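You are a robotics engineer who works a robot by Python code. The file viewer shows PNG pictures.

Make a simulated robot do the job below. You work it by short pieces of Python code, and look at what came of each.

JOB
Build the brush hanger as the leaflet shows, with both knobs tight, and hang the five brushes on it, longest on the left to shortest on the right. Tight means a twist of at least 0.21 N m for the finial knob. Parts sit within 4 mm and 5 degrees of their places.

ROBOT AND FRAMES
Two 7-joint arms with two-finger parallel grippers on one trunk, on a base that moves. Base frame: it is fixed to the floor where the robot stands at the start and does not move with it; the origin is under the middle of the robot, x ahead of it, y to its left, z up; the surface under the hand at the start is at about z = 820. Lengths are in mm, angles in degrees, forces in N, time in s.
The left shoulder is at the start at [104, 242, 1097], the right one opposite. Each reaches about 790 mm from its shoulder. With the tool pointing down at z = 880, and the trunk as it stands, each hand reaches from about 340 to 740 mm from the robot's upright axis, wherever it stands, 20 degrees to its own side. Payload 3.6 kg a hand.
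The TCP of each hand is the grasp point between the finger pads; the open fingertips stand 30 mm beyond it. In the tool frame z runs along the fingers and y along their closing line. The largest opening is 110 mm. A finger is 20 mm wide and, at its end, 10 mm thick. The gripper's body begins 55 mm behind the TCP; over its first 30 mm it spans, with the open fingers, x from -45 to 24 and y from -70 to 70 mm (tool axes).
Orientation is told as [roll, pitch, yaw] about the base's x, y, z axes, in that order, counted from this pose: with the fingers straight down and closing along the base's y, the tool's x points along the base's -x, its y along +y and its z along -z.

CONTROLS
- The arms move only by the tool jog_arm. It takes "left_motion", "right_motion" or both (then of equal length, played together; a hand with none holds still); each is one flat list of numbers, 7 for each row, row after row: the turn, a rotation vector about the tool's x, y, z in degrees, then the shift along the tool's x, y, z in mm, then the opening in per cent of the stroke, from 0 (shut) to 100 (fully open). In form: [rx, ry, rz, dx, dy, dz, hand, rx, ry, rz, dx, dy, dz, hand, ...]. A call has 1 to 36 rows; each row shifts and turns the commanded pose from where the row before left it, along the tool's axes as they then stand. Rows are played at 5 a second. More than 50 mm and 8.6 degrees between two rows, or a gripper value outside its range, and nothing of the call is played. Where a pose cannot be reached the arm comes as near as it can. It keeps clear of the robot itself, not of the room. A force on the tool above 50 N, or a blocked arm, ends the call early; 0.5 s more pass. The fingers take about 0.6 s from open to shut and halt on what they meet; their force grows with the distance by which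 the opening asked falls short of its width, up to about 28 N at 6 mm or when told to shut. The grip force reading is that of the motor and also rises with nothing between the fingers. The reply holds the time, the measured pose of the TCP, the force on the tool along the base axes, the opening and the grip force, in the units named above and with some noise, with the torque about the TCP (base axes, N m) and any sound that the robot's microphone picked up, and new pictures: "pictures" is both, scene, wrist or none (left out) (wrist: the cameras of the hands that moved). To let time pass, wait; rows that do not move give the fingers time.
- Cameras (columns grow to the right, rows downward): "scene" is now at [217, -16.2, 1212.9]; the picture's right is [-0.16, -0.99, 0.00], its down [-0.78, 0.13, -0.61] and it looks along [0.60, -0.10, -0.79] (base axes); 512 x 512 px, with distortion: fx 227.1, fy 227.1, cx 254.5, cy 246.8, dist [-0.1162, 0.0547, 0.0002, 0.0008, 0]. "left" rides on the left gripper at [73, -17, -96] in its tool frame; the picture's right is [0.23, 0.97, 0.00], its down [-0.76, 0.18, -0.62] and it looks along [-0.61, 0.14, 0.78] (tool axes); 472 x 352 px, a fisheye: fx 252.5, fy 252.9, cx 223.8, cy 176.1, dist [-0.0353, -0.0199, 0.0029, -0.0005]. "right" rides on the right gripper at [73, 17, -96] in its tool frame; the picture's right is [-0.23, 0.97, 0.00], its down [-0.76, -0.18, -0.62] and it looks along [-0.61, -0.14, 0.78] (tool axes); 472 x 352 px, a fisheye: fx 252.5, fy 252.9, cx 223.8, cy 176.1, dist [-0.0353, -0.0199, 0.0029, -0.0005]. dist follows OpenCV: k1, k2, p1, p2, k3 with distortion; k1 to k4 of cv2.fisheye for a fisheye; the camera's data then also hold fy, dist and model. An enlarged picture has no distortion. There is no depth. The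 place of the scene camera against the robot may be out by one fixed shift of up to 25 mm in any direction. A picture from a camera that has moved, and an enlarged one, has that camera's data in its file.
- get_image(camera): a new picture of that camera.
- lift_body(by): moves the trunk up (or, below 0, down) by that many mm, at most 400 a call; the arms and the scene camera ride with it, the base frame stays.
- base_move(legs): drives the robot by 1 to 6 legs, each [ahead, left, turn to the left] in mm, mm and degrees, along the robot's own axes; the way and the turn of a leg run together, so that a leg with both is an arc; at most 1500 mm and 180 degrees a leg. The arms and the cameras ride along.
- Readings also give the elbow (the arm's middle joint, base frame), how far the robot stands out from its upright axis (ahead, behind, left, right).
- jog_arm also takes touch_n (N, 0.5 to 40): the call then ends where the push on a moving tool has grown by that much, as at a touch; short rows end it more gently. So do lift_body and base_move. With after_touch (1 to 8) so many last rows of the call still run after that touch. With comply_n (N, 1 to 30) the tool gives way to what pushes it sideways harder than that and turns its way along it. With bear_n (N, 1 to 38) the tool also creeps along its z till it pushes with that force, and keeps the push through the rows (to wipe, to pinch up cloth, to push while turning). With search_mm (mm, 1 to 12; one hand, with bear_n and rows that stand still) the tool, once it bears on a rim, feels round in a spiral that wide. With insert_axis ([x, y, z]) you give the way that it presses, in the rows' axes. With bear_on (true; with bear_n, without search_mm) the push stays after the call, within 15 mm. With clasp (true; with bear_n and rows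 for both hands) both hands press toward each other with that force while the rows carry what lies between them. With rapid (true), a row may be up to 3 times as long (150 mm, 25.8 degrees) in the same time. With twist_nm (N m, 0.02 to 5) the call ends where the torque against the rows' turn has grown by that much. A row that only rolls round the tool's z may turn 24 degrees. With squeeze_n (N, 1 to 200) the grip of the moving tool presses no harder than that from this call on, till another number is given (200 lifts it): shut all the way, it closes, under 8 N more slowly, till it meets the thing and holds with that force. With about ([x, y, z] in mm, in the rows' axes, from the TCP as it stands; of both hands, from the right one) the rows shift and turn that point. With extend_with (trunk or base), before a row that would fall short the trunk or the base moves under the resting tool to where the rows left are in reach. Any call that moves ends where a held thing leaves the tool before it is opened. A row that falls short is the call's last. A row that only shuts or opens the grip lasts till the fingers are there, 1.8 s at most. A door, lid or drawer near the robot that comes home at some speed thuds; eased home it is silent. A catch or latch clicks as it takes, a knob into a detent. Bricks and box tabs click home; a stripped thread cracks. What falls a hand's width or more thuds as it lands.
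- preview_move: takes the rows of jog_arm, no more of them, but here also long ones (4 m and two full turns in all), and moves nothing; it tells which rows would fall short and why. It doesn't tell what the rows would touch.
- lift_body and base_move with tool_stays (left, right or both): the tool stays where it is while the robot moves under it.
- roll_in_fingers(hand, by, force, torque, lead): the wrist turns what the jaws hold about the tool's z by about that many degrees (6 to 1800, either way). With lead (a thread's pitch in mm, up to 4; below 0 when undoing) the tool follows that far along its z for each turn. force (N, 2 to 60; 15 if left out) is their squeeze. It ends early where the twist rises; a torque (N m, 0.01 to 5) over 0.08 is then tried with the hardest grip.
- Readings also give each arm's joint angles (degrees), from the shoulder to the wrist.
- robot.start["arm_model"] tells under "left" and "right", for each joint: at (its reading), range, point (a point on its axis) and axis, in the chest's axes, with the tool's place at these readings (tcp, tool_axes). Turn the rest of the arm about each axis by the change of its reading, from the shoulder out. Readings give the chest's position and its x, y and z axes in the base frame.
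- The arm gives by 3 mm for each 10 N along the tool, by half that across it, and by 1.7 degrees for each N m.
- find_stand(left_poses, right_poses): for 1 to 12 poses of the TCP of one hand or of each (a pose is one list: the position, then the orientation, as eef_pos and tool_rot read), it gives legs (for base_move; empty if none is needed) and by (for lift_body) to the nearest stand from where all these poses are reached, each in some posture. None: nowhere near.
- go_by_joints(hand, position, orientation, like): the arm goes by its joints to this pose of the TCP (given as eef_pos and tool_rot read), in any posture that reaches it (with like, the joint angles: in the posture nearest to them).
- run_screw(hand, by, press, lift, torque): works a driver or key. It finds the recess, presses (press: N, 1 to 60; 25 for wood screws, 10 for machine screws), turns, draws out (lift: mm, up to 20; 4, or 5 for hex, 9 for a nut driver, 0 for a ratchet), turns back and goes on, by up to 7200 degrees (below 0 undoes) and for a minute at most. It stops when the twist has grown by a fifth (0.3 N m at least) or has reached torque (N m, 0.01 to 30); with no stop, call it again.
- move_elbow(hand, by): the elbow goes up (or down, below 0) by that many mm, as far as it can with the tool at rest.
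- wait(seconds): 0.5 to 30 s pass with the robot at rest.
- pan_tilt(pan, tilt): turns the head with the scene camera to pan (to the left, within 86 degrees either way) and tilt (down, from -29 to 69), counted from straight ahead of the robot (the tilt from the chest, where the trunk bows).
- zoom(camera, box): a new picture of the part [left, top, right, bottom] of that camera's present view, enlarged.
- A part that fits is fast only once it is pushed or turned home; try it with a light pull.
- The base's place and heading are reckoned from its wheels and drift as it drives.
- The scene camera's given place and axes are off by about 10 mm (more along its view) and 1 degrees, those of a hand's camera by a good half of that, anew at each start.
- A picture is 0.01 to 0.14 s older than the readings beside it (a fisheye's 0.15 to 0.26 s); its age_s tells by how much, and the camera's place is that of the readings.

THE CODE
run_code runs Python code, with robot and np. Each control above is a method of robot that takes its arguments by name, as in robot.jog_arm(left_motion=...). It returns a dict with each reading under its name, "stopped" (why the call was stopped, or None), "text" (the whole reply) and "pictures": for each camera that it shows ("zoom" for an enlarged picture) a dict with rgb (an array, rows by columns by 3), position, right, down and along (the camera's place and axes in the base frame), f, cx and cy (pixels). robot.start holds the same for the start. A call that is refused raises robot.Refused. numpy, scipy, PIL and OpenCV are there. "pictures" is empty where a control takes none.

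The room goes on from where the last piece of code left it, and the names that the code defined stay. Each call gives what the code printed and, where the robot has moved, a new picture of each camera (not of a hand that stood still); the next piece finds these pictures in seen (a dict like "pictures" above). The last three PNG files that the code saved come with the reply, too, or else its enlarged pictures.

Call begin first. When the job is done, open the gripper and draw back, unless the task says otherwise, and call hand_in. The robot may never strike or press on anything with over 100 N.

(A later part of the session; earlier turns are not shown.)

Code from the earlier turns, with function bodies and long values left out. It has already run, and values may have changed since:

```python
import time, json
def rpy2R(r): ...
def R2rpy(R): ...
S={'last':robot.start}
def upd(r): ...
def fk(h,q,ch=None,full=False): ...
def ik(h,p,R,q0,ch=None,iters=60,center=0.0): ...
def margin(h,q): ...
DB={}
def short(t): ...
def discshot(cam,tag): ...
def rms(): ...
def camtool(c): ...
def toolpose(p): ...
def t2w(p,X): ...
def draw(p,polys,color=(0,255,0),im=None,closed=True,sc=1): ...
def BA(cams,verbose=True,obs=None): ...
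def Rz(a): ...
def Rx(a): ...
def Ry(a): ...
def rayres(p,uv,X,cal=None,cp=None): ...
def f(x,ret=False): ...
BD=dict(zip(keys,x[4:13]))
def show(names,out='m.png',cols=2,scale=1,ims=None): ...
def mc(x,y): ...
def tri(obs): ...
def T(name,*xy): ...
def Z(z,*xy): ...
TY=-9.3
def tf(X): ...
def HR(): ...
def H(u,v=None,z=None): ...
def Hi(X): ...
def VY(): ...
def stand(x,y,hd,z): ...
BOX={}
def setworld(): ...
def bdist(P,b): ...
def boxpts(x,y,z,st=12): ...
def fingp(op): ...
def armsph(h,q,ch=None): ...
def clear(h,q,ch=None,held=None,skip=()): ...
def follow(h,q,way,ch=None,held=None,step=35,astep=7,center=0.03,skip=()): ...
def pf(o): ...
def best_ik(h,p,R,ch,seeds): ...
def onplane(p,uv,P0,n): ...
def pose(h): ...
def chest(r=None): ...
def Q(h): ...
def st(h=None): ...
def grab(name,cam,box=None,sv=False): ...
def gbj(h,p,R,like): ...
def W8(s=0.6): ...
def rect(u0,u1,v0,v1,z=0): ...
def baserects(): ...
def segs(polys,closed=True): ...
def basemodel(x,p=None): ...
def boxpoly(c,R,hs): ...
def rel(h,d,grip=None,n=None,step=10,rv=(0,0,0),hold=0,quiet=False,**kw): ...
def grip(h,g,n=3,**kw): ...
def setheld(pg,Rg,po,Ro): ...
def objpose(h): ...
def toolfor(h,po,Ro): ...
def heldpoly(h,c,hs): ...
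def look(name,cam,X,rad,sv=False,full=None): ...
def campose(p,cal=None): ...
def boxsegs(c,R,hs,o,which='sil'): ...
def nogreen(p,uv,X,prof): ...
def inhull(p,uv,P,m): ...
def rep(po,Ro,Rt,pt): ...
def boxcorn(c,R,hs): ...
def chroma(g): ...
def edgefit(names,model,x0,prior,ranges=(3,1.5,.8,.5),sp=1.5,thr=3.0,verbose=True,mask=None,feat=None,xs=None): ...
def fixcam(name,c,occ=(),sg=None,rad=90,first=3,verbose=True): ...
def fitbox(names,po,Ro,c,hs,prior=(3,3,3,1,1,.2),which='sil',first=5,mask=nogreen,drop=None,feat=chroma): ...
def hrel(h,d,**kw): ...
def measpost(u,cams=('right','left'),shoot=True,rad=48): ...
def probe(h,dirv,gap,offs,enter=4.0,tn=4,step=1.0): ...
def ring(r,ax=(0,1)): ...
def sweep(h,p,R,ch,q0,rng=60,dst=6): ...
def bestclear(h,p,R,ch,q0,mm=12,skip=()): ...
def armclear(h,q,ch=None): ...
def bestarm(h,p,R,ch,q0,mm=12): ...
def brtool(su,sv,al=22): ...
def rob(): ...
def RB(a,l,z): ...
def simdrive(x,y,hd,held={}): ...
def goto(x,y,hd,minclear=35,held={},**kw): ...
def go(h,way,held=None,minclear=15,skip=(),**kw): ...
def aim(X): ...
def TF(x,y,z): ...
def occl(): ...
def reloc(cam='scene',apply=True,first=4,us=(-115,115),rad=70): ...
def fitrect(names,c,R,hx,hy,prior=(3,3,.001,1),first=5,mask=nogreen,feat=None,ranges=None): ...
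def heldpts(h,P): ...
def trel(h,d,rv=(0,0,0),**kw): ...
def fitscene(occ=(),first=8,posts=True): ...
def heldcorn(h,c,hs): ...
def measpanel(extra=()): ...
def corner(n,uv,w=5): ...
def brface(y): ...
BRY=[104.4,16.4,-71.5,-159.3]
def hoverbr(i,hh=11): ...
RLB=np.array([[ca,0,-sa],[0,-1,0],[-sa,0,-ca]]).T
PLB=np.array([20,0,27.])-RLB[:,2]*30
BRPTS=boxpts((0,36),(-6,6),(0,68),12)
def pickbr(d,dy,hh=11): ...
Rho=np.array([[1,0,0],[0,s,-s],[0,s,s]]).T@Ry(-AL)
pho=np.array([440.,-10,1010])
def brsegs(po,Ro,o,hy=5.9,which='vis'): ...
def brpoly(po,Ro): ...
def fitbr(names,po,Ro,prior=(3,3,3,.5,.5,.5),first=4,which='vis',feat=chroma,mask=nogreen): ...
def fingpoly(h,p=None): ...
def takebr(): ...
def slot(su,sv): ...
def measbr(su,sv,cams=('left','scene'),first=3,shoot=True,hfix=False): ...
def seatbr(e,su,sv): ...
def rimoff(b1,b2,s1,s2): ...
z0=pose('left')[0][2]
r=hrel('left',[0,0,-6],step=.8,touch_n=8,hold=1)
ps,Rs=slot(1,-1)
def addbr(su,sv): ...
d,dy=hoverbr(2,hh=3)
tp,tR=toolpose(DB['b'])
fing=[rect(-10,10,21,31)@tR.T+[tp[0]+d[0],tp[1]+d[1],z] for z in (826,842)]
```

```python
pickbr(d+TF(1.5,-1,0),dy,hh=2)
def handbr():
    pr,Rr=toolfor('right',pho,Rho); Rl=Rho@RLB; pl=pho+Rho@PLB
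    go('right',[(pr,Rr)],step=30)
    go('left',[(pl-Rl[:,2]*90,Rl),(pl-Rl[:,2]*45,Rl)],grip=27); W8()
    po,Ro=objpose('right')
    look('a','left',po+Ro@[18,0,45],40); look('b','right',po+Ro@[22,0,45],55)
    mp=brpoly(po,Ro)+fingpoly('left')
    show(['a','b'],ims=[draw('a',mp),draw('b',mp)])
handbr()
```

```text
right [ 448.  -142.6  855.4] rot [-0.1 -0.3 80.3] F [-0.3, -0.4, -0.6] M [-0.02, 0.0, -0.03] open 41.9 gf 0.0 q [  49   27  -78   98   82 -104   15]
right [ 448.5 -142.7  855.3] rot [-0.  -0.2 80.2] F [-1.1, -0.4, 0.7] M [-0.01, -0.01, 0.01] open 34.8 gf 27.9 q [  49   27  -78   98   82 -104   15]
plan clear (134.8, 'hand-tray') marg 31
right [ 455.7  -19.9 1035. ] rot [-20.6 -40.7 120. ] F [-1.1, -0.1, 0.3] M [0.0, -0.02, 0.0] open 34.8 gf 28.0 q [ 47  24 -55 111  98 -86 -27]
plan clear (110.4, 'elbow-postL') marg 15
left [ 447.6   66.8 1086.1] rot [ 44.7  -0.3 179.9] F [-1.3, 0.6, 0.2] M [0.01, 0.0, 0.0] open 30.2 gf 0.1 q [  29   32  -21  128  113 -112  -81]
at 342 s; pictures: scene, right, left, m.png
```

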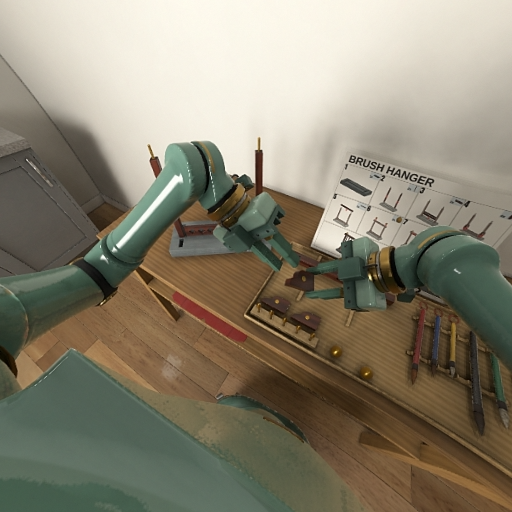

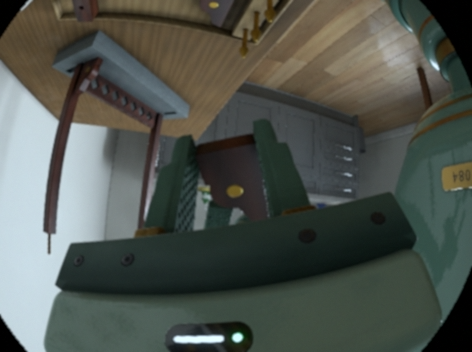

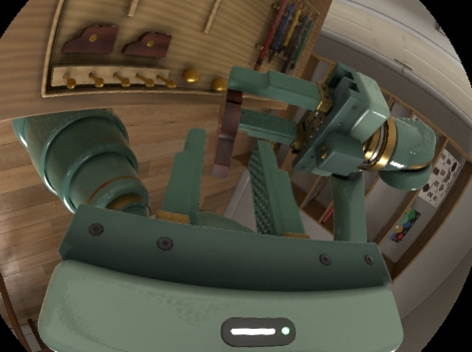

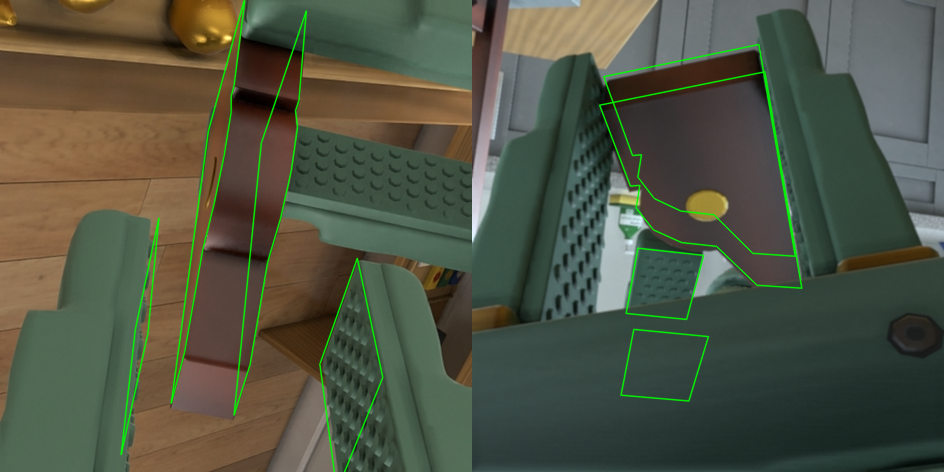

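```python
takebr()
go('right',[(np.array([440.,-160,1040]),rpy2R([-10,-10,90]))])
ps,Rs=slot(-1,-1); hp=heldpts('left',BRPTS)
pt,Rt=toolfor('left',ps+[0,0,8],Rs)
wl=[(np.array([490,130,1030.]),rpy2R([20,0,-100])),(np.array([510,260,990.]),rpy2R([0,-10,-20])),(pt+HR()@[0,-30,20],Rt),(pt+HR()@[0,-10,0],Rt)]
pf(follow('left',Q('left'),wl,held=hp,skip=('base',)))
go('left',wl,held=hp,skip=('base',),minclear=10)
e,er=measbr(-1,-1,cams=('left',))
```

```text
fit [ 0.85  0.63  1.15 -0.41 -0.15  0.4 ] n [253] med 0.06
in tool [-6.46  0.83 60.49] yoff 0.04375193520994547 [-1.11  0.71 -0.1 ]
left [ 447.4   34.3 1054.5] rot [ 45.   -0.1 179.9] F [-0.2, -1.7, 1.7] M [-0.18, -0.01, -0.05] open 11.4 gf 28.4 q [  25   25  -24  125  104 -111  -85]
held [-6.46  0.   60.49]
plan clear (207.8, 'upper-tray') marg 17
right [ 440.  -158.5 1039.8] rot [-10.2 -10.2  89.9] F [-0.3, -1.0, -0.5] M [0.0, 0.03, 0.02] open 60.7 gf 0.1 q [  64   41  -69  127  100 -110   20]
    q [  41.   38.  -46.  130.   93. -136.   18.] marg 10 err 0.0 dq 10 clear 116.2 held-tray
    q [  34.   58.  -37.  118.   95. -112.   65.] marg 15 err 0.0 dq 5 clear 89.1 hand-postL
    q [ 12.  68. -28. 113.  66. -87.  94.] marg 25 err 0.0 dq 5 clear 34.2 held-postL
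    q [ 14.  64. -29. 107.  64. -85.  89.] marg 37 err 0.0 dq 7 clear 14.2 held-postL
plan clear (14.2, 'held-postL') marg 10
left [533.9 394.1 911.8] rot [ -0.1 -22.6  26.2] F [0.1, -0.2, 0.6] M [0.01, 0.01, 0.01] open 11.4 gf 28.3 q [  5  49  -9 107  61 -96  80]
fit [ 0.09  1.42  0.52 -0.04 -0.    0.04] n [155] med 0.01
fit [ 0.8  -0.34  0.57 -0.46 -0.3  -0.3 ] n [125] med 0.11
err uvz [  1.35 -10.8    8.  ] rot [ 0.08 -0.61 -0.53] | prior-only [  0.45 -11.39   7.42]
at 360 s; pictures: scene, right, left, m.png
```

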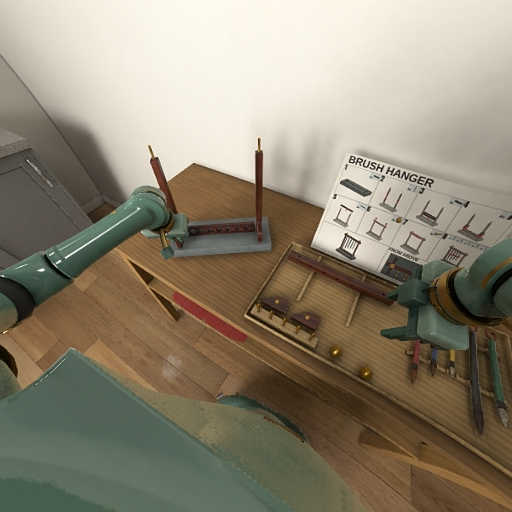

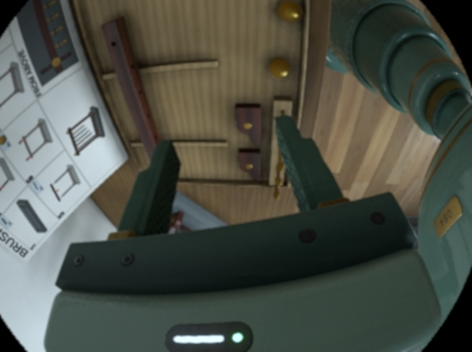

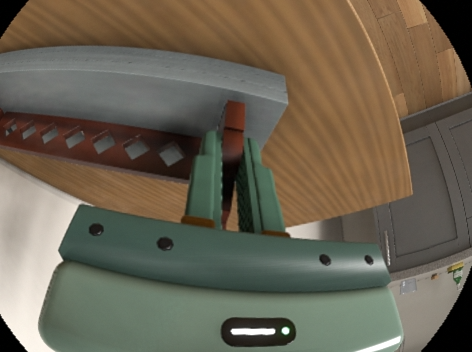

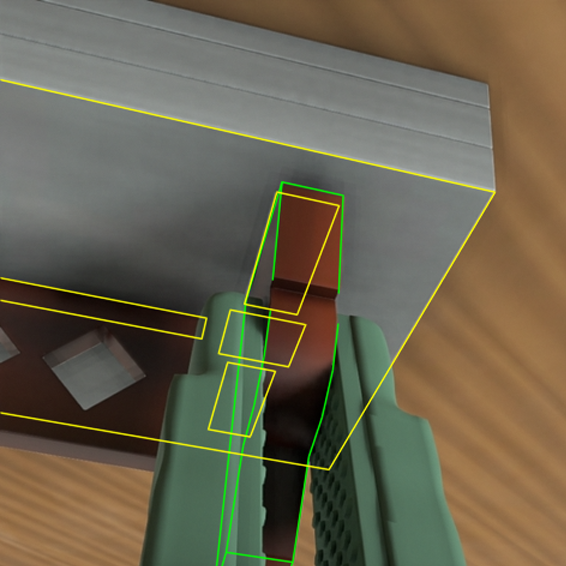

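```python
def touchlook(su,sv,d=9):
    z0=pose('left')[0][2]
    r=hrel('left',[0,0,-d],step=.8,touch_n=3,hold=1); print('went',z0-pose('left')[0][2]); r=W8(); print(r['left_mean force']@HR(),r['left_moment']@HR())
    look('a','left',H(su*BD['a'],sv*45,3),20); show(['a'],scale=1.3)
hrel('left',[-1.3,10.2,-4],rv=HR()@[0,0.3,0.3],step=4,touch_n=3,hold=1,quiet=True)
touchlook(-1,-1)
```

```text
left [543.2 399.8 906.2] rot [  0.4 -22.7  26.4] F [-0.5, 0.9, 2.5] M [0.02, 0.04, 0.01] open 11.3 gf 27.5 q [  7  48 -10 103  60 -96  78]
STOPPED: stopped in row 4 (left hand): the force on the tool changed by as much as was asked; the commanded pose now lies on the row's line, as far along as the tool got
went 1.1999999999999318
[-0.08  0.16  1.73] [0.02 0.   0.  ]
at 363 s; pictures: scene, left, m.png
```

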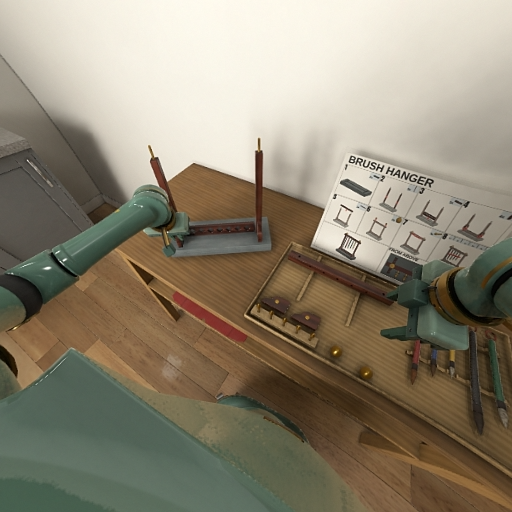

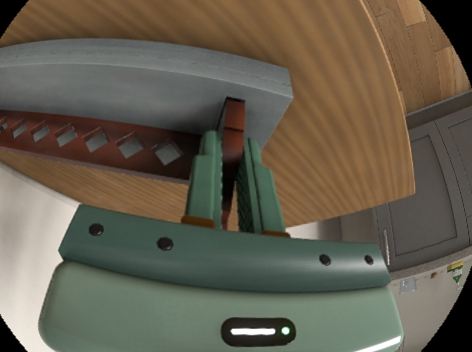

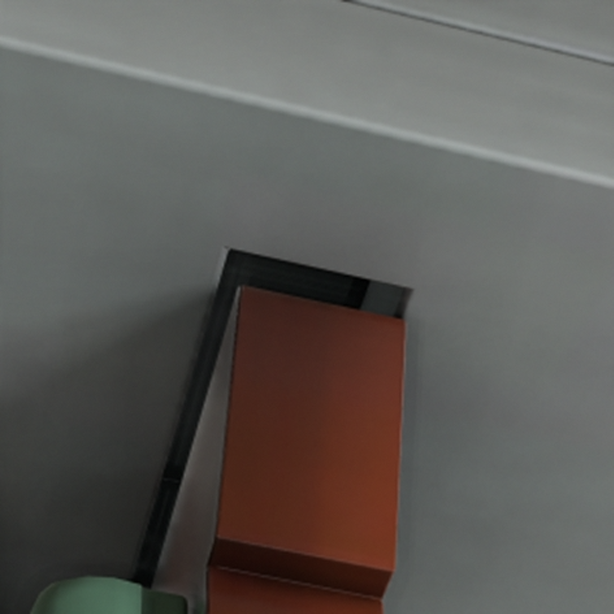

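```python
def seat2(o,su,sv,back=1.0):
    hrel('left',[0,0,1.5],n=1,quiet=True); hrel('left',[-o[0],-o[1]-sv*back,0],n=1,quiet=True); z0=pose('left')[0][2]
    r=hrel('left',[0,0,-18],step=1,touch_n=7,hold=1); dz=z0-pose('left')[0][2]; print('went',dz); r=W8(); print(r['left_mean force']@HR(),r['left_moment']@HR())
    look('a','left',H(su*BD['a'],sv*45,3),20); show(['a'],scale=1.3); return dz
o=rimoff((241,285),(406,319),(225,246),(413,289)); print(o)
dz=seat2(o,-1,-1)
```

```text
[[-120.88  -44.56]
 [-132.94  -44.78]
 [-119.01  -47.68]
 [-132.61  -47.6 ]]
[-1.1   2.97  0.  ]
left [541.8 398.1 902.9] rot [  0.6 -22.9  26.4] F [1.6, 0.2, -0.1] M [-0.02, 0.02, 0.04] open 11.3 gf 27.9 q [  7  48 -10 104  59 -96  78]
STOPPED: stopped in row 7 (left hand): the force on the tool changed by as much as was asked; the commanded pose now lies on the row's line, as far along as the tool got
went 4.7000000000000455
[0.06 0.98 0.2 ] [0.08 0.01 0.01]
at 367 s; pictures: scene, m.png
```

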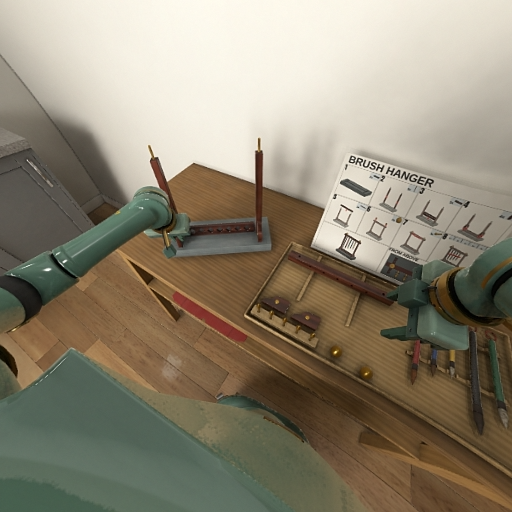

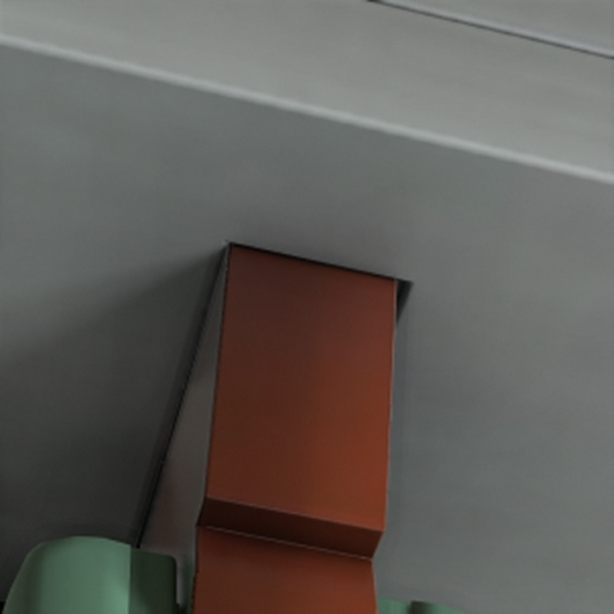

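```python
def pushhome(h='left',dv=(0,0),d=14,tn=9):
    z0=pose(h)[0][2]; hrel(h,[dv[0],dv[1],0],n=1,quiet=True)
    r=hrel(h,[0,0,-d],step=1,touch_n=tn,hold=1); print('went',z0-pose(h)[0][2]); r=W8(); print(r[h+'_mean force']@HR(),r[h+'_moment']@HR())
def relbr(su,sv):
    grip('left',22,quiet=True); trel('left',[0,0,-50],step=12); W8()
    ps,Rs=slot(su,sv); look('a','left',ps+Rs@[22,0,18],52); fixcam('a',ps+Rs@[18,0,0],occl()+[np.vstack(brpoly(ps-[0,0,12],Rs))])
    show(['a'],ims=[draw('a',brpoly(ps-[0,0,12],Rs))]); addbr(su,sv)
pushhome(dv=(-0.3,0.3))
if pose('left')[0][2]<896: relbr(-1,-1)
```

```text
left [541.  397.5 893.5] rot [  0.4 -23.   26.3] F [1.8, 1.6, 8.5] M [0.04, -0.06, -0.01] open 11.3 gf 28.3 q [  7  47 -11 102  58 -93  77]
went 9.799999999999955
[-0.39  2.12  7.68] [ 0.04  0.03 -0.05]
left [523.4 387.7 937. ] rot [  0.4 -23.   26.3] F [-0.4, -0.3, -0.3] M [-0.01, 0.02, 0.02] open 24.2 gf 0.1 q [   4   52   -8  112   65 -102   85]
fit [ 1.3   0.74  0.54 -0.04 -0.    0.04] n [184] med 0.01
at 374 s; pictures: scene, left, m.png
```

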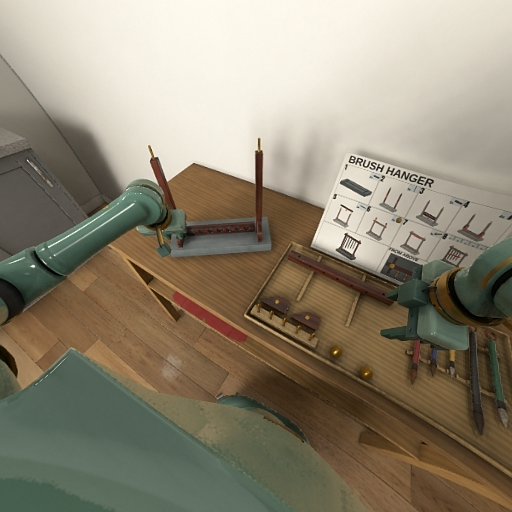

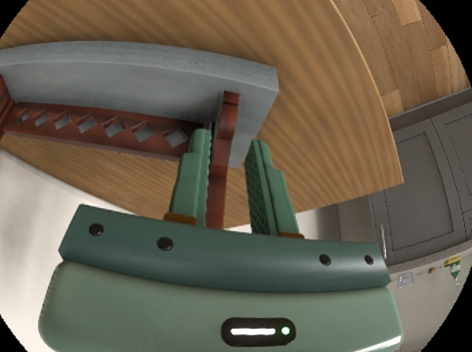

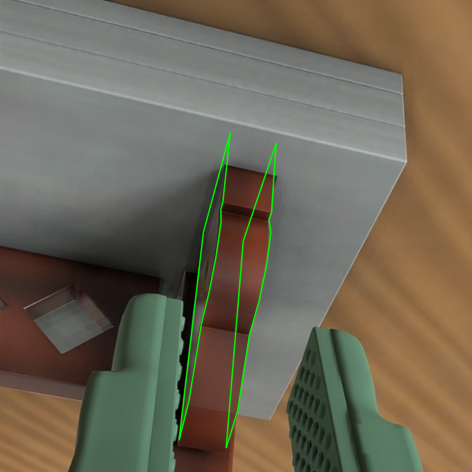

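```python
go('left',[(pose('left')[0]+HR()@[10,-30,30],pose('left')[1]),(np.array([500,250,1010.]),rpy2R([0,-10,-20])),(np.array([480,150,1050.]),rpy2R([-20,0,-120]))],skip=('br-1-1',))
go('right',[(TF(463.1,BRY[1]+11,930),rpy2R([0,0,TY+90]))],grip=38)
d,dy=hoverbr(1,hh=9)
```

```text
plan clear (50.5, 'hand-postL') marg 15
left [ 478.5  149.3 1049.2] rot [ -20.    -0.  -119.8] F [-0.4, 0.7, 0.1] M [0.02, -0.02, 0.01] open 24.2 gf 0.0 q [  78   39  -80  104  144 -138    4]
plan clear (130.0, 'hand-tray') marg 22
right [460.1 -48.5 932.3] rot [-0.1  0.  80.5] F [-0.6, 0.1, 0.5] M [-0.03, 0.01, 0.04] open 41.8 gf 0.1 q [  62   13  -82   95   96 -112   30]
plan clear (100.0, 'hand-tray') marg 35
right [462.7 -49.3 897.8] rot [-0.1 -0.1 81.1] F [-1.2, 0.1, -0.3] M [0.0, 0.01, 0.0] open 41.8 gf 0.0 q [  58   12  -82   91   90 -109   25]
fit [-0.4  -0.47  0.    0.02] n [94] med 0.03
bracket [445.75  16.54 830.7 ] shift [-0.57 -0.89  0.  ] yaw -0.38957802715428613
at 383 s; pictures: scene, right, left, m.png
```

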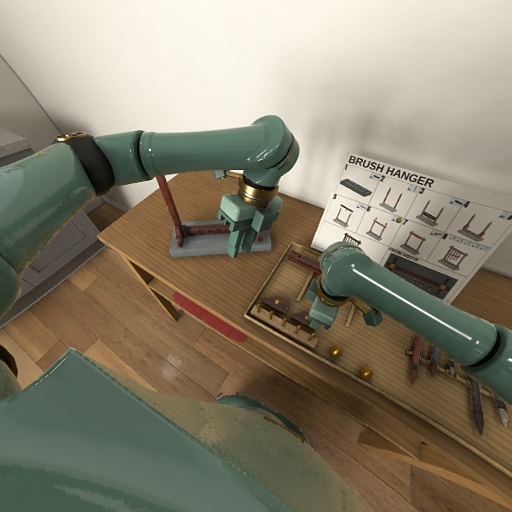

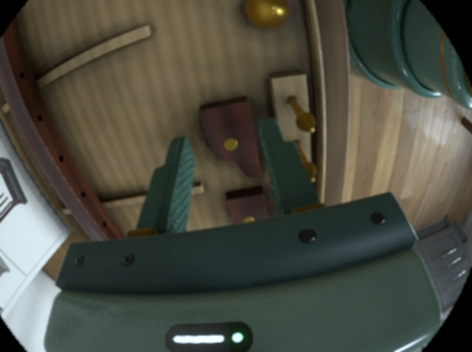

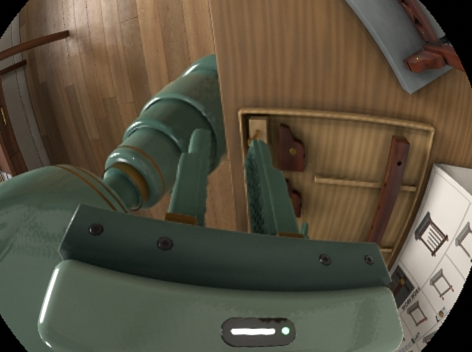

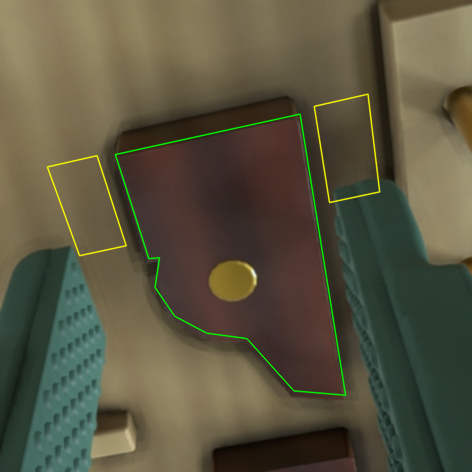

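```python
pickbr(d,dy,hh=9); handbr()
```

```text
right [461.2 -50.4 856.6] rot [ 0.1  0.  80.7] F [-0.1, -0.9, -0.8] M [0.02, -0.04, 0.01] open 41.8 gf 0.1 q [  54   11  -83   85   83 -103   19]
right [460.9 -50.1 856.6] rot [ 0.1 -0.1 80.7] F [-0.2, -0.5, 1.7] M [0.06, 0.0, 0.0] open 34.7 gf 27.9 q [  54   11  -83   85   83 -103   19]
plan clear (136.9, 'hand-tray') marg 33
right [ 453.6  -18.6 1038.2] rot [-20.9 -41.1 119.7] F [0.3, 0.2, -0.9] M [0.0, -0.02, 0.01] open 34.7 gf 28.0 q [ 48  25 -57 111  98 -83 -26]
plan clear (109.4, 'elbow-postL') marg 14
left [ 447.3   65.3 1086.1] rot [ 45.2  -0.5 180. ] F [0.3, 0.2, -0.2] M [-0.01, -0.01, 0.04] open 29.3 gf 0.1 q [  28   32  -21  128  113 -111  -82]
at 395 s; pictures: scene, right, left, m.png
```

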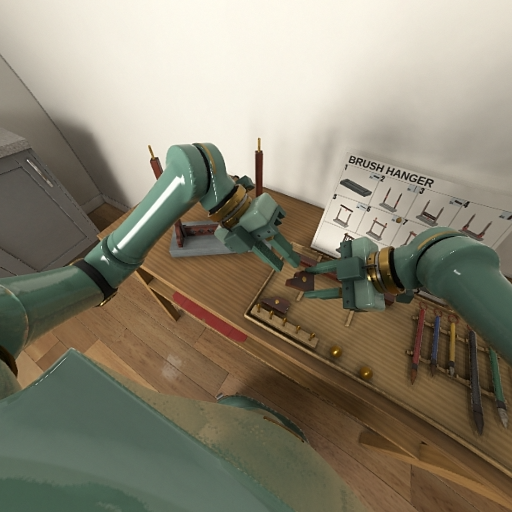

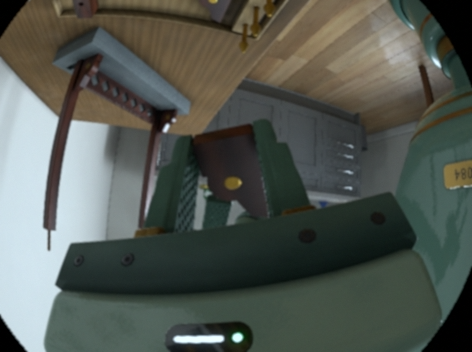

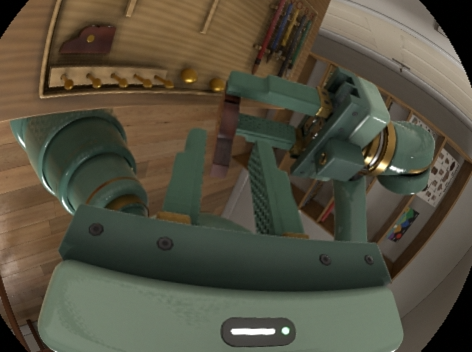

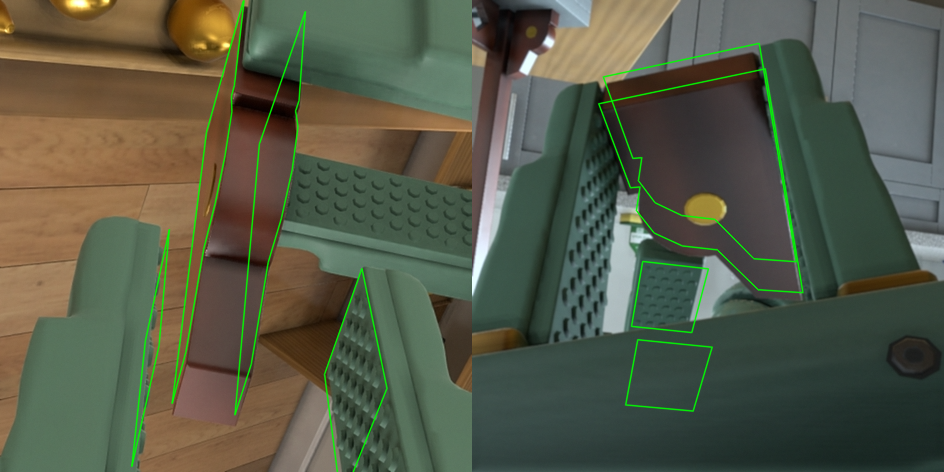

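```python
takebr()
go('right',[(np.array([420.,-200,1040]),rpy2R([-10,-10,90]))])
def armclear(h,q,ch=None):
    A,lab,p,R=armsph(h,q,ch); k=[i for i,l in enumerate(lab) if l not in('hand','neck')]; A=A[k]; best=(1e9,'')
    for n,b in BOX.items():
        d=bdist(A[:,:3],b)-A[:,3]; i=d.argmin()
        if d[i]<best[0]: best=(round(float(d[i])),lab[k[i]]+'-'+n)
    return best
t=time.time(); RES={}
for y in [-100,-30,40,110,180,300,400,500]:
  for hd in [-60,-50,-40,-30,-20]:
    for z in [1230,1290,1350]:
        x=(115+0.1616*y)/0.987; ch=stand(x,y,hd,z); sh=fk('left',np.zeros(7),ch,True)[2][1]
        for key in [(1,1),(-1,1)]:
            ps,Rs=slot(*key); p,R=toolfor('left',ps-[0,0,12],Rs)
            if not 300<np.linalg.norm(p-R[:,2]*190-sh)<590: continue
            b=bestarm('left',p,R,ch,[60,50,-65,80,120,-95,-90],mm=15)
            if b: RES.setdefault(key,[]).append((b[0][0],b[1],(round(x),y,hd,z),b[0][1],b[2]))
for k,v in RES.items():
    v.sort(key=lambda a:-(min(a[0],60)+0.3*a[1])); print(k,len(v))
    for a in v[:10]: print('   ',a)
print(time.time()-t)
```

```text
fit [-0.4   2.03  1.92  0.11 -0.06  0.34] n [253] med 0.04
in tool [-7.56 -0.48 59.53] yoff -0.21589491272549394 [0.34 0.48 0.33]
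left [ 447.5   32.7 1053.3] rot [ 45.1  -0.3 180. ] F [0.1, 0.8, 0.8] M [-0.07, -0.03, -0.01] open 11.4 gf 28.1 q [  25   25  -24  125  104 -110  -85]
held [-7.56 -0.   59.53]
plan clear (212.9, 'hand-tray') marg 12
right [ 419.2 -201.1 1042. ] rot [-10.  -10.2  90. ] F [0.5, -0.3, -0.5] M [0.02, -0.02, 0.0] open 61.2 gf 0.1 q [  62   50  -67  132  101 -107   16]
(1, 1) 78
    (49, 53, (198, 500, -50, 1230), 'wrist-postR', [62, 30, -53, 61, 111, -105, -50])
    (49, 52, (198, 500, -60, 1230), 'wrist-postR', [49, 44, -40, 76, 112, -107, -44])
    (49, 50, (198, 500, -60, 1290), 'wrist-postR', [54, 42, -61, 60, 114, -88, -60])
    (49, 35, (166, 300, -60, 1350), 'wrist-postR', [46, 66, -84, 71, 129, -64, -87])
    (49, 34, (182, 400, -60, 1350), 'wrist-postR', [57, 52, -92, 60, 130, -66, -81])
    (49, 33, (146, 180, -60, 1350), 'wrist-postR', [12, 76, -53, 74, 131, -65, -100])
    (49, 30, (135, 110, -60, 1350), 'wrist-postR', [-17, 77, -24, 70, 134, -69, -109])
    (49, 29, (146, 180, -60, 1290), 'wrist-postR', [-20, 88, -19, 87, 135, -63, -98])
    (49, 28, (182, 400, -60, 1290), 'wrist-postR', [81, 60, -116, 77, 136, -59, -77])
    (49, 27, (135, 110, -50, 1350), 'wrist-postR', [42, 71, -83, 64, 137, -71, -108])
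(-1, 1) 88
    (49, 59, (166, 300, -20, 1350), 'wrist-postL', [30, 40, -46, 78, 104, -105, -79])
    (49, 57, (182, 400, -30, 1350), 'wrist-postL', [38, 48, -67, 87, 105, -84, -70])
    (49, 57, (198, 500, -30, 1350), 'wrist-postL', [47, 34, -76, 79, 104, -82, -62])
    (49, 56, (166, 300, -30, 1350), 'wrist-postL', [23, 57, -49, 88, 107, -89, -81])
    (49, 56, (182, 400, -20, 1350), 'wrist-postL', [44, 33, -69, 75, 106, -92, -72])
    (49, 55, (198, 500, -40, 1350), 'wrist-postL', [38, 46, -68, 89, 101, -79, -58])
    (49, 54, (182, 400, -20, 1290), 'wrist-postL', [49, 40, -66, 90, 110, -100, -61])
    (49, 52, (166, 300, -20, 1290), 'wrist-postL', [32, 47, -44, 92, 112, -112, -68])
    (49, 51, (198, 500, -30, 1290), 'wrist-postL', [52, 40, -73, 93, 107, -90, -51])
    (49, 50, (198, 500, -20, 1230), 'wrist-postL', [62, 30, -72, 94, 114, -103, -43])
13.211548805236816
at 402 s; pictures: scene, right, left, 789_zoom.png
```

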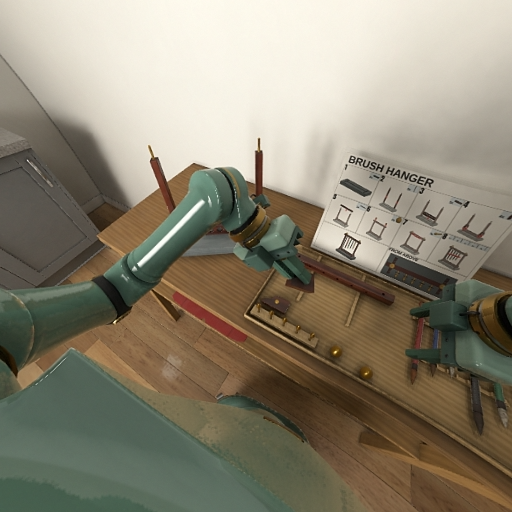

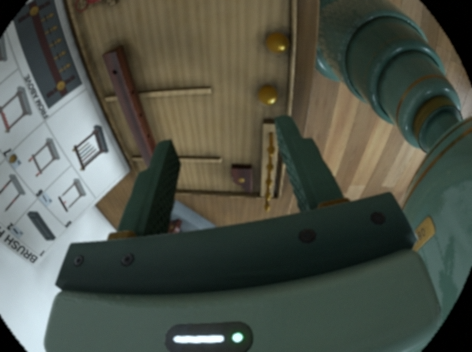

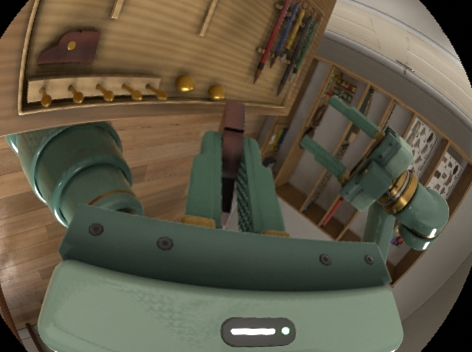

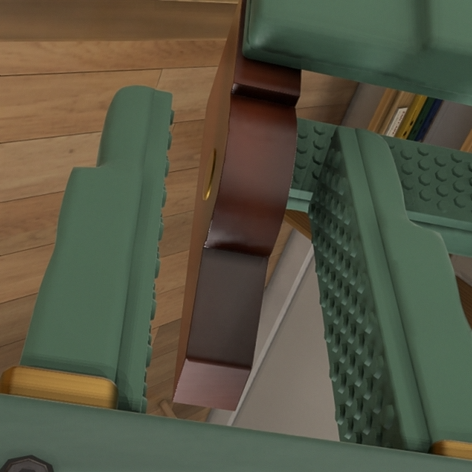

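```python
go('left',[(RB(300,300,1020),rpy2R([10,0,-150]))],held=heldpts('left',BRPTS))
upd(robot.pan_tilt(pan=65,tilt=35)); grab('fs','scene'); show(['fs'],scale=1.5)
```

```text
plan clear (122.1, 'hand-postL') marg 5
left [ 402.6  267.6 1020.4] rot [  10.4    0.2 -149.9] F [-0.3, 0.6, -0.6] M [0.04, -0.01, -0.01] open 11.4 gf 27.9 q [   3   66   -8  139  106 -113  -60]
at 406 s; pictures: scene, left, m.png
```

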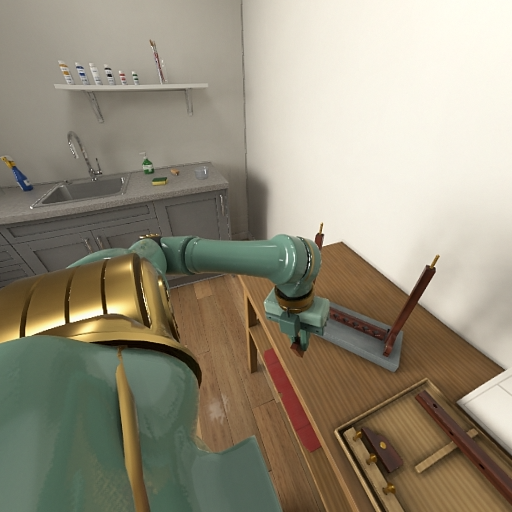

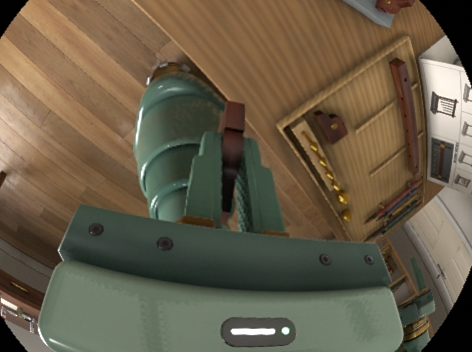

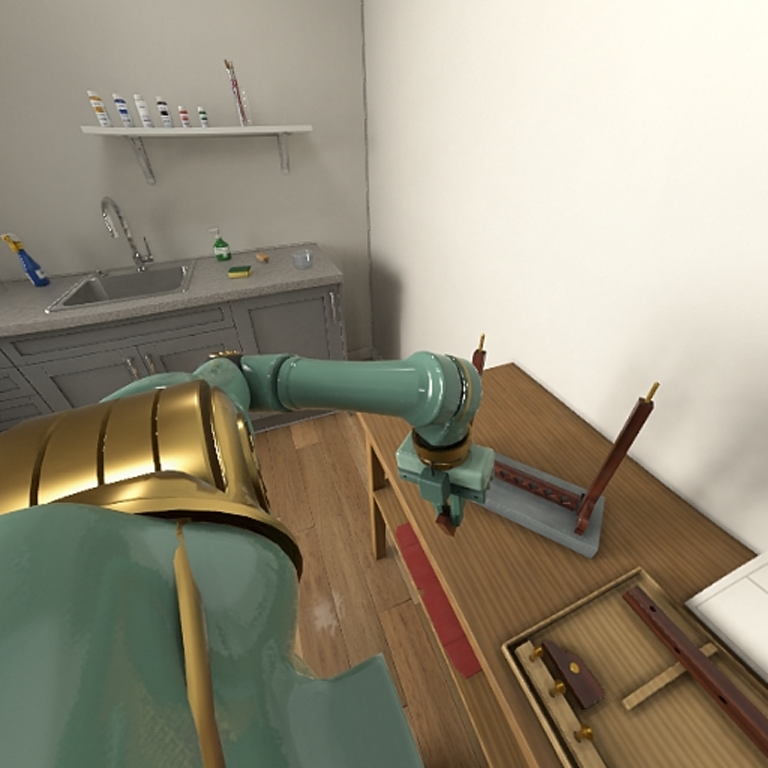

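```python
c=tf(Z(0,(300,420),(378,558))); print(c); assert c[0,1]>1400
hp=heldpts('left',BRPTS)
upd(robot.pan_tilt(pan=20,tilt=45))
goto(70,480,-5,held={'left':hp})
go('left',[(RB(230,500,1000),rpy2R([0,0,-130]))],held=hp)
for tg in [(180,500,-50)]: print(simdrive(*tg,held={'left':hp}))
ch=stand(180,500,-50,1250)
for key in [(1,1),(-1,1)]:
    ps,Rs=slot(*key); p,R=toolfor('left',ps-[0,0,12],Rs); print(bestarm('left',p,R,ch,[60,50,-65,80,120,-95,-90],mm=15))
```

```text
[[ 243.17 1721.      0.  ]
 [ 390.16  760.86    0.  ]]
drive clear (87.6, 'left hand-postL')
[ 66.1 473.3  -5.1] None [95.1, 473.2, 1288.0]
plan clear (170.7, 'held-table') marg 6
left [ 341.3  951.4 1000.2] rot [   0.    -0.2 -129.9] F [-0.2, 0.0, -0.7] M [0.01, -0.02, 0.02] open 11.4 gf 28.2 q [ -41   54   45  125  109 -124  -75]
(120.4, 'left held-table')
((34, 'upper-postL'), 41, [71, 29, -75, 48, 123, -92, -63])
((49, 'wrist-postL'), 28, [43, 73, -66, 116, 108, -74, -48])
at 413 s; pictures: scene, right, left
```

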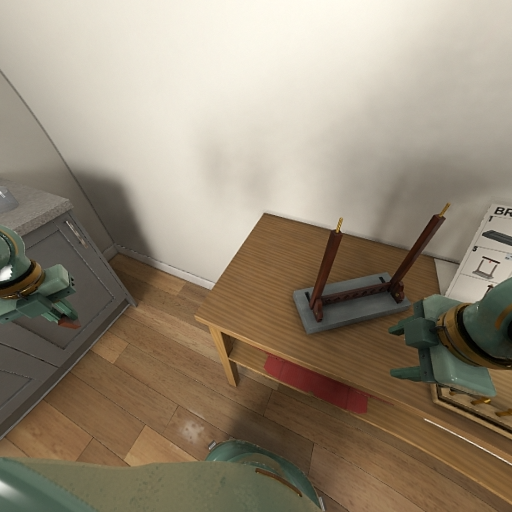

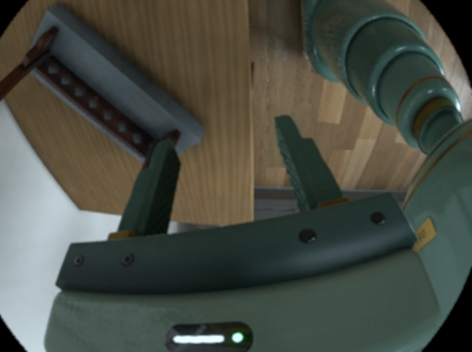

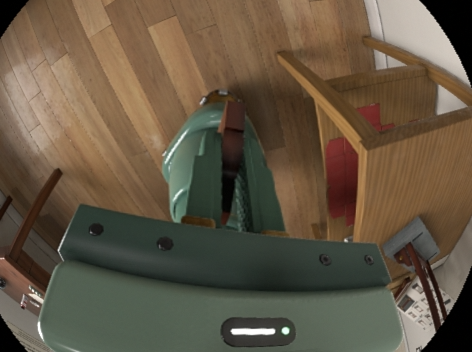

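```python
ps,Rs=slot(1,1); p,R=toolfor('left',ps-[0,0,12],Rs)
for sd in [(190,510,-60,1250),(190,510,-60,1290),(190,510,-70,1290),(190,510,-70,1250),(180,450,-70,1300)]:
    ch=stand(*sd); L=sweep('left',p,R,ch,[50,45,-50,70,112,-100,-50],rng=70,dst=10); L.sort(key=lambda q:q[2])
    print(sd,[(int(q[2]),armclear('left',q,ch)[0],int(margin('left',q))) for q in L])
```

```text
(190, 510, -60, 1250) [(-123, 49, 15), (-113, 49, 22), (-102, 49, 28), (-91, 49, 34), (-80, 49, 39), (-69, 49, 43), (-58, 49, 48), (-47, 49, 52), (-36, 46, 55), (-25, 35, 48), (-15, 22, 40), (-5, 3, 32), (4, -24, 24), (13, -50, 18), (23, -55, 14)]
(190, 510, -60, 1290) [(-120, 49, 12), (-110, 49, 20), (-99, 49, 27), (-88, 49, 34), (-77, 46, 40), (-65, 43, 47), (-54, 39, 52), (-43, 34, 52), (-32, 27, 52), (-21, 18, 50), (-10, 0, 45), (0, -20, 40), (9, -40, 35), (19, -52, 30), (29, -49, 26)]
(190, 510, -70, 1290) [(-117, 49, 21), (-106, 49, 27), (-95, 49, 32), (-83, 49, 37), (-72, 49, 41), (-61, 49, 45), (-49, 45, 49), (-38, 41, 53), (-27, 37, 58), (-17, 33, 57), (-7, 21, 49), (2, 6, 41), (11, -18, 33), (21, -46, 26), (30, -55, 21)]
(190, 510, -70, 1250) [(-118, 49, 25), (-107, 49, 30), (-96, 49, 33), (-85, 49, 37), (-73, 48, 40), (-62, 47, 43), (-51, 46, 46), (-40, 45, 49), (-29, 44, 52), (-19, 38, 55), (-9, 31, 46), (0, 21, 37), (7, 2, 27), (15, -22, 17), (23, -54, 7)]
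(180, 450, -70, 1300) [(-114, 49, 26), (-103, 49, 30), (-91, 49, 34), (-80, 46, 37), (-69, 41, 41), (-57, 36, 44), (-46, 31, 47), (-35, 25, 51), (-24, 18, 54), (-14, 13, 58), (-4, 8, 54), (4, -3, 44), (12, -18, 35), (21, -47, 26), (29, -51, 18)]
at 413 s; pictures: none, as the robot has not moved
```

```python
r=upd(robot.lift_body(by=-35)); 
go('left',[(RB(190,560,1000),rpy2R([0,0,-90]))],held=hp)
L=sweep('left',*pose('left'),None,Q('left'),rng=200,dst=10); L.sort(key=lambda q:q[2])
for q in L[::2]: print(np.round(q),int(margin('left',q)),np.round(fk('left',q,None,True)[2][3]))
print(S['last']['left_elbow'])
```

```text
plan clear (271.5, 'held-table') marg 8
left [ 306.2 1013.8  999.8] rot [  0.4  -0.1 -90.1] F [0.2, 0.4, -1.0] M [-0.03, 0.01, 0.03] open 11.4 gf 28.2 q [ -52   50   65  121  117 -125  -48]
[ -35.   44.   61.  120.  127. -151.  -35.] 13 [  42.  956. 1083.]
[ -48.   49.   64.  120.  118. -129.  -46.] 17 [  24.  975. 1132.]
[20.5, 976.3, 1145.5]
at 415 s; pictures: scene, right, left
```

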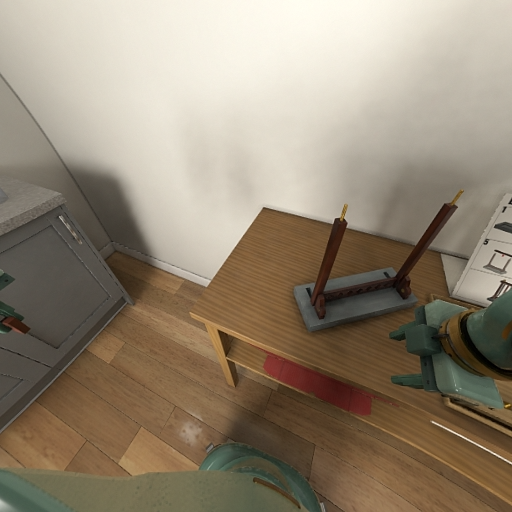

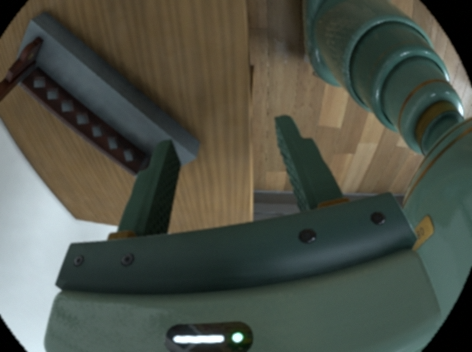

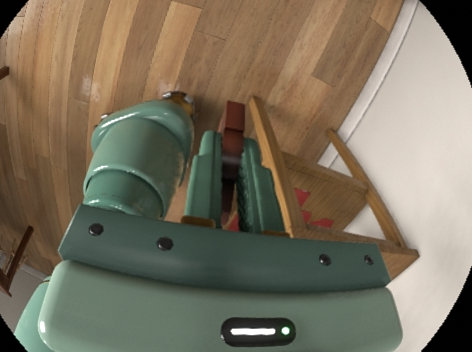

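```python
tp_=RB(260,500,990); tR_=rpy2R([0,0,-95])
q,e=ik('left',tp_,tR_,[70,80,-70,115,120,-95,-10],center=0.1); print(q,e,margin('left',q))
def simjoint(h,q1,held=None):
    q0=Q(h); return min(clear(h,q0+(q1-q0)*t,None,held) for t in np.linspace(0,1,25))
print(simjoint('left',q,hp))
r=gbj('left',tp_,tR_,q); print(r['left_elbow'])
print(simdrive(190,510,-66,held={'left':hp}))
```

```text
[ 57.11 108.75 -75.68 123.6  108.99 -76.77 -51.26] 3.351592513684802e-13 20.39891898765417
(np.float64(139.6), 'held-table')
left [370.5 948.2 988.6] rot [ -0.3   0.2 -94.8] F [0.2, -0.8, -0.8] M [0.0, 0.0, 0.0] open 11.3 gf 28.0 q [ 55 108 -75 124 108 -75 -51]
[119.8, 1015.8, 1309.1]
(110.1, 'left held-table')
at 419 s; pictures: scene, left
```

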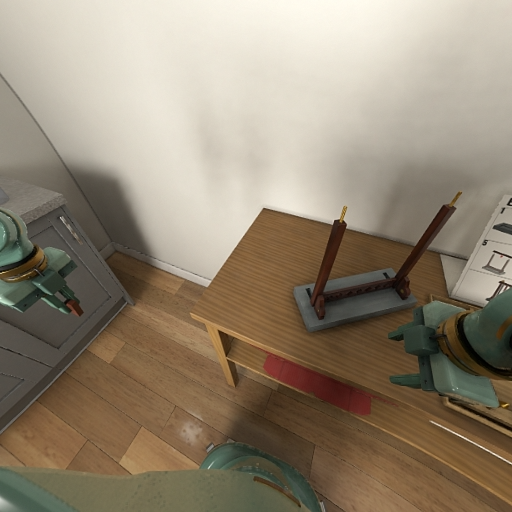

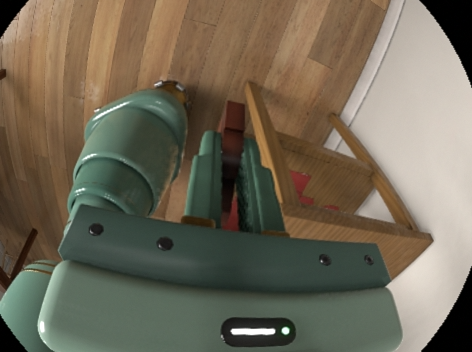

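```python
goto(110,500,-66,held={'left':hp})
goto(185,510,-66,held={'left':hp})
aim(H(0,0,0)); print(S['last']['stands out'])
```

```text
drive clear (38.1, 'left wrist-postL')
[118.4 477.6 -65.7] None [133.3, 445.2, 1257.3]
drive clear (35.4, 'left wrist-postL')
[187.3 510.9 -66. ] None [201.1, 477.3, 1257.6]
[411.0, 307.0, 608.0, 538.0]
at 426 s; pictures: scene, right, left
```

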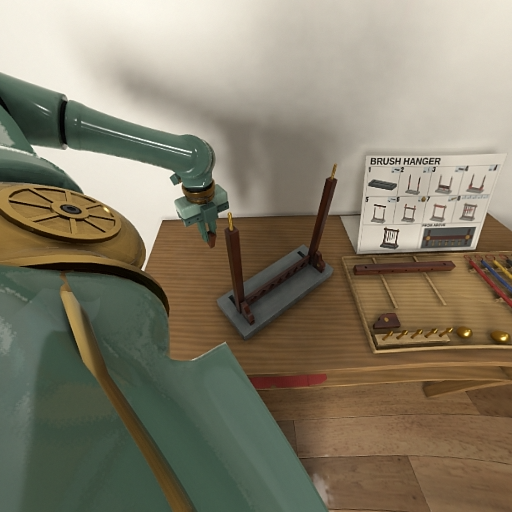

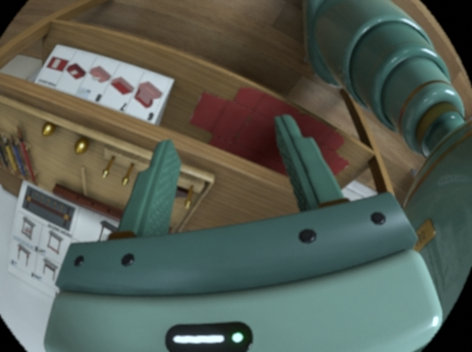

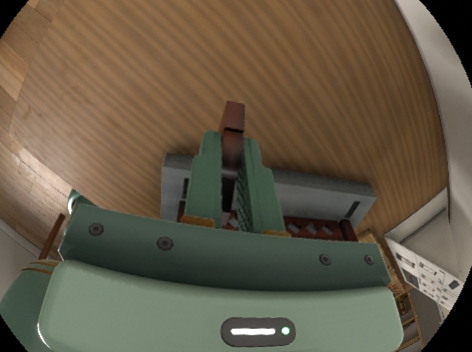

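```python
st('left'); print(Hi(pose('left')[0]))
ps,Rs=slot(1,1); pt,Rt=toolfor('left',ps+[0,0,8],Rs); print(R2rpy(Rt),Hi(pt))
go('left',[(H(-40,125,140),rpy2R([0,-5,VY()+180]))],held=hp); W8()
reloc('left',first=10,us=(-110,110))
print(np.round(rob(),1),armclear('left',Q('left')))
```

```text
left [744.4 476.  989.3] rot [  -0.2    0.1 -155.6] F [-1.1, 0.1, -0.4] M [0.0, 0.0, -0.02] open 11.3 gf 27.8 q [ 55 108 -75 124 108 -75 -51]
[-105.51  172.83  138.46]
[   0.    -22.48 -153.7 ] [125.34  42.9   60.11]
plan clear (76.2, 'hand-postL') marg 22
left [730.2 398.2 991.1] rot [   0.3   -4.9 -153.8] F [0.4, 0.4, 0.2] M [-0.03, -0.03, -0.02] open 11.3 gf 28.1 q [ 54  95 -66 118 114 -84 -40]
fit [5.41 7.29 0.   0.46] n [204, 123] med 0.05
[183.4 507.2 -66.5] (92, 'wrist-postL')
at 427 s; pictures: scene, left, rl.png
```

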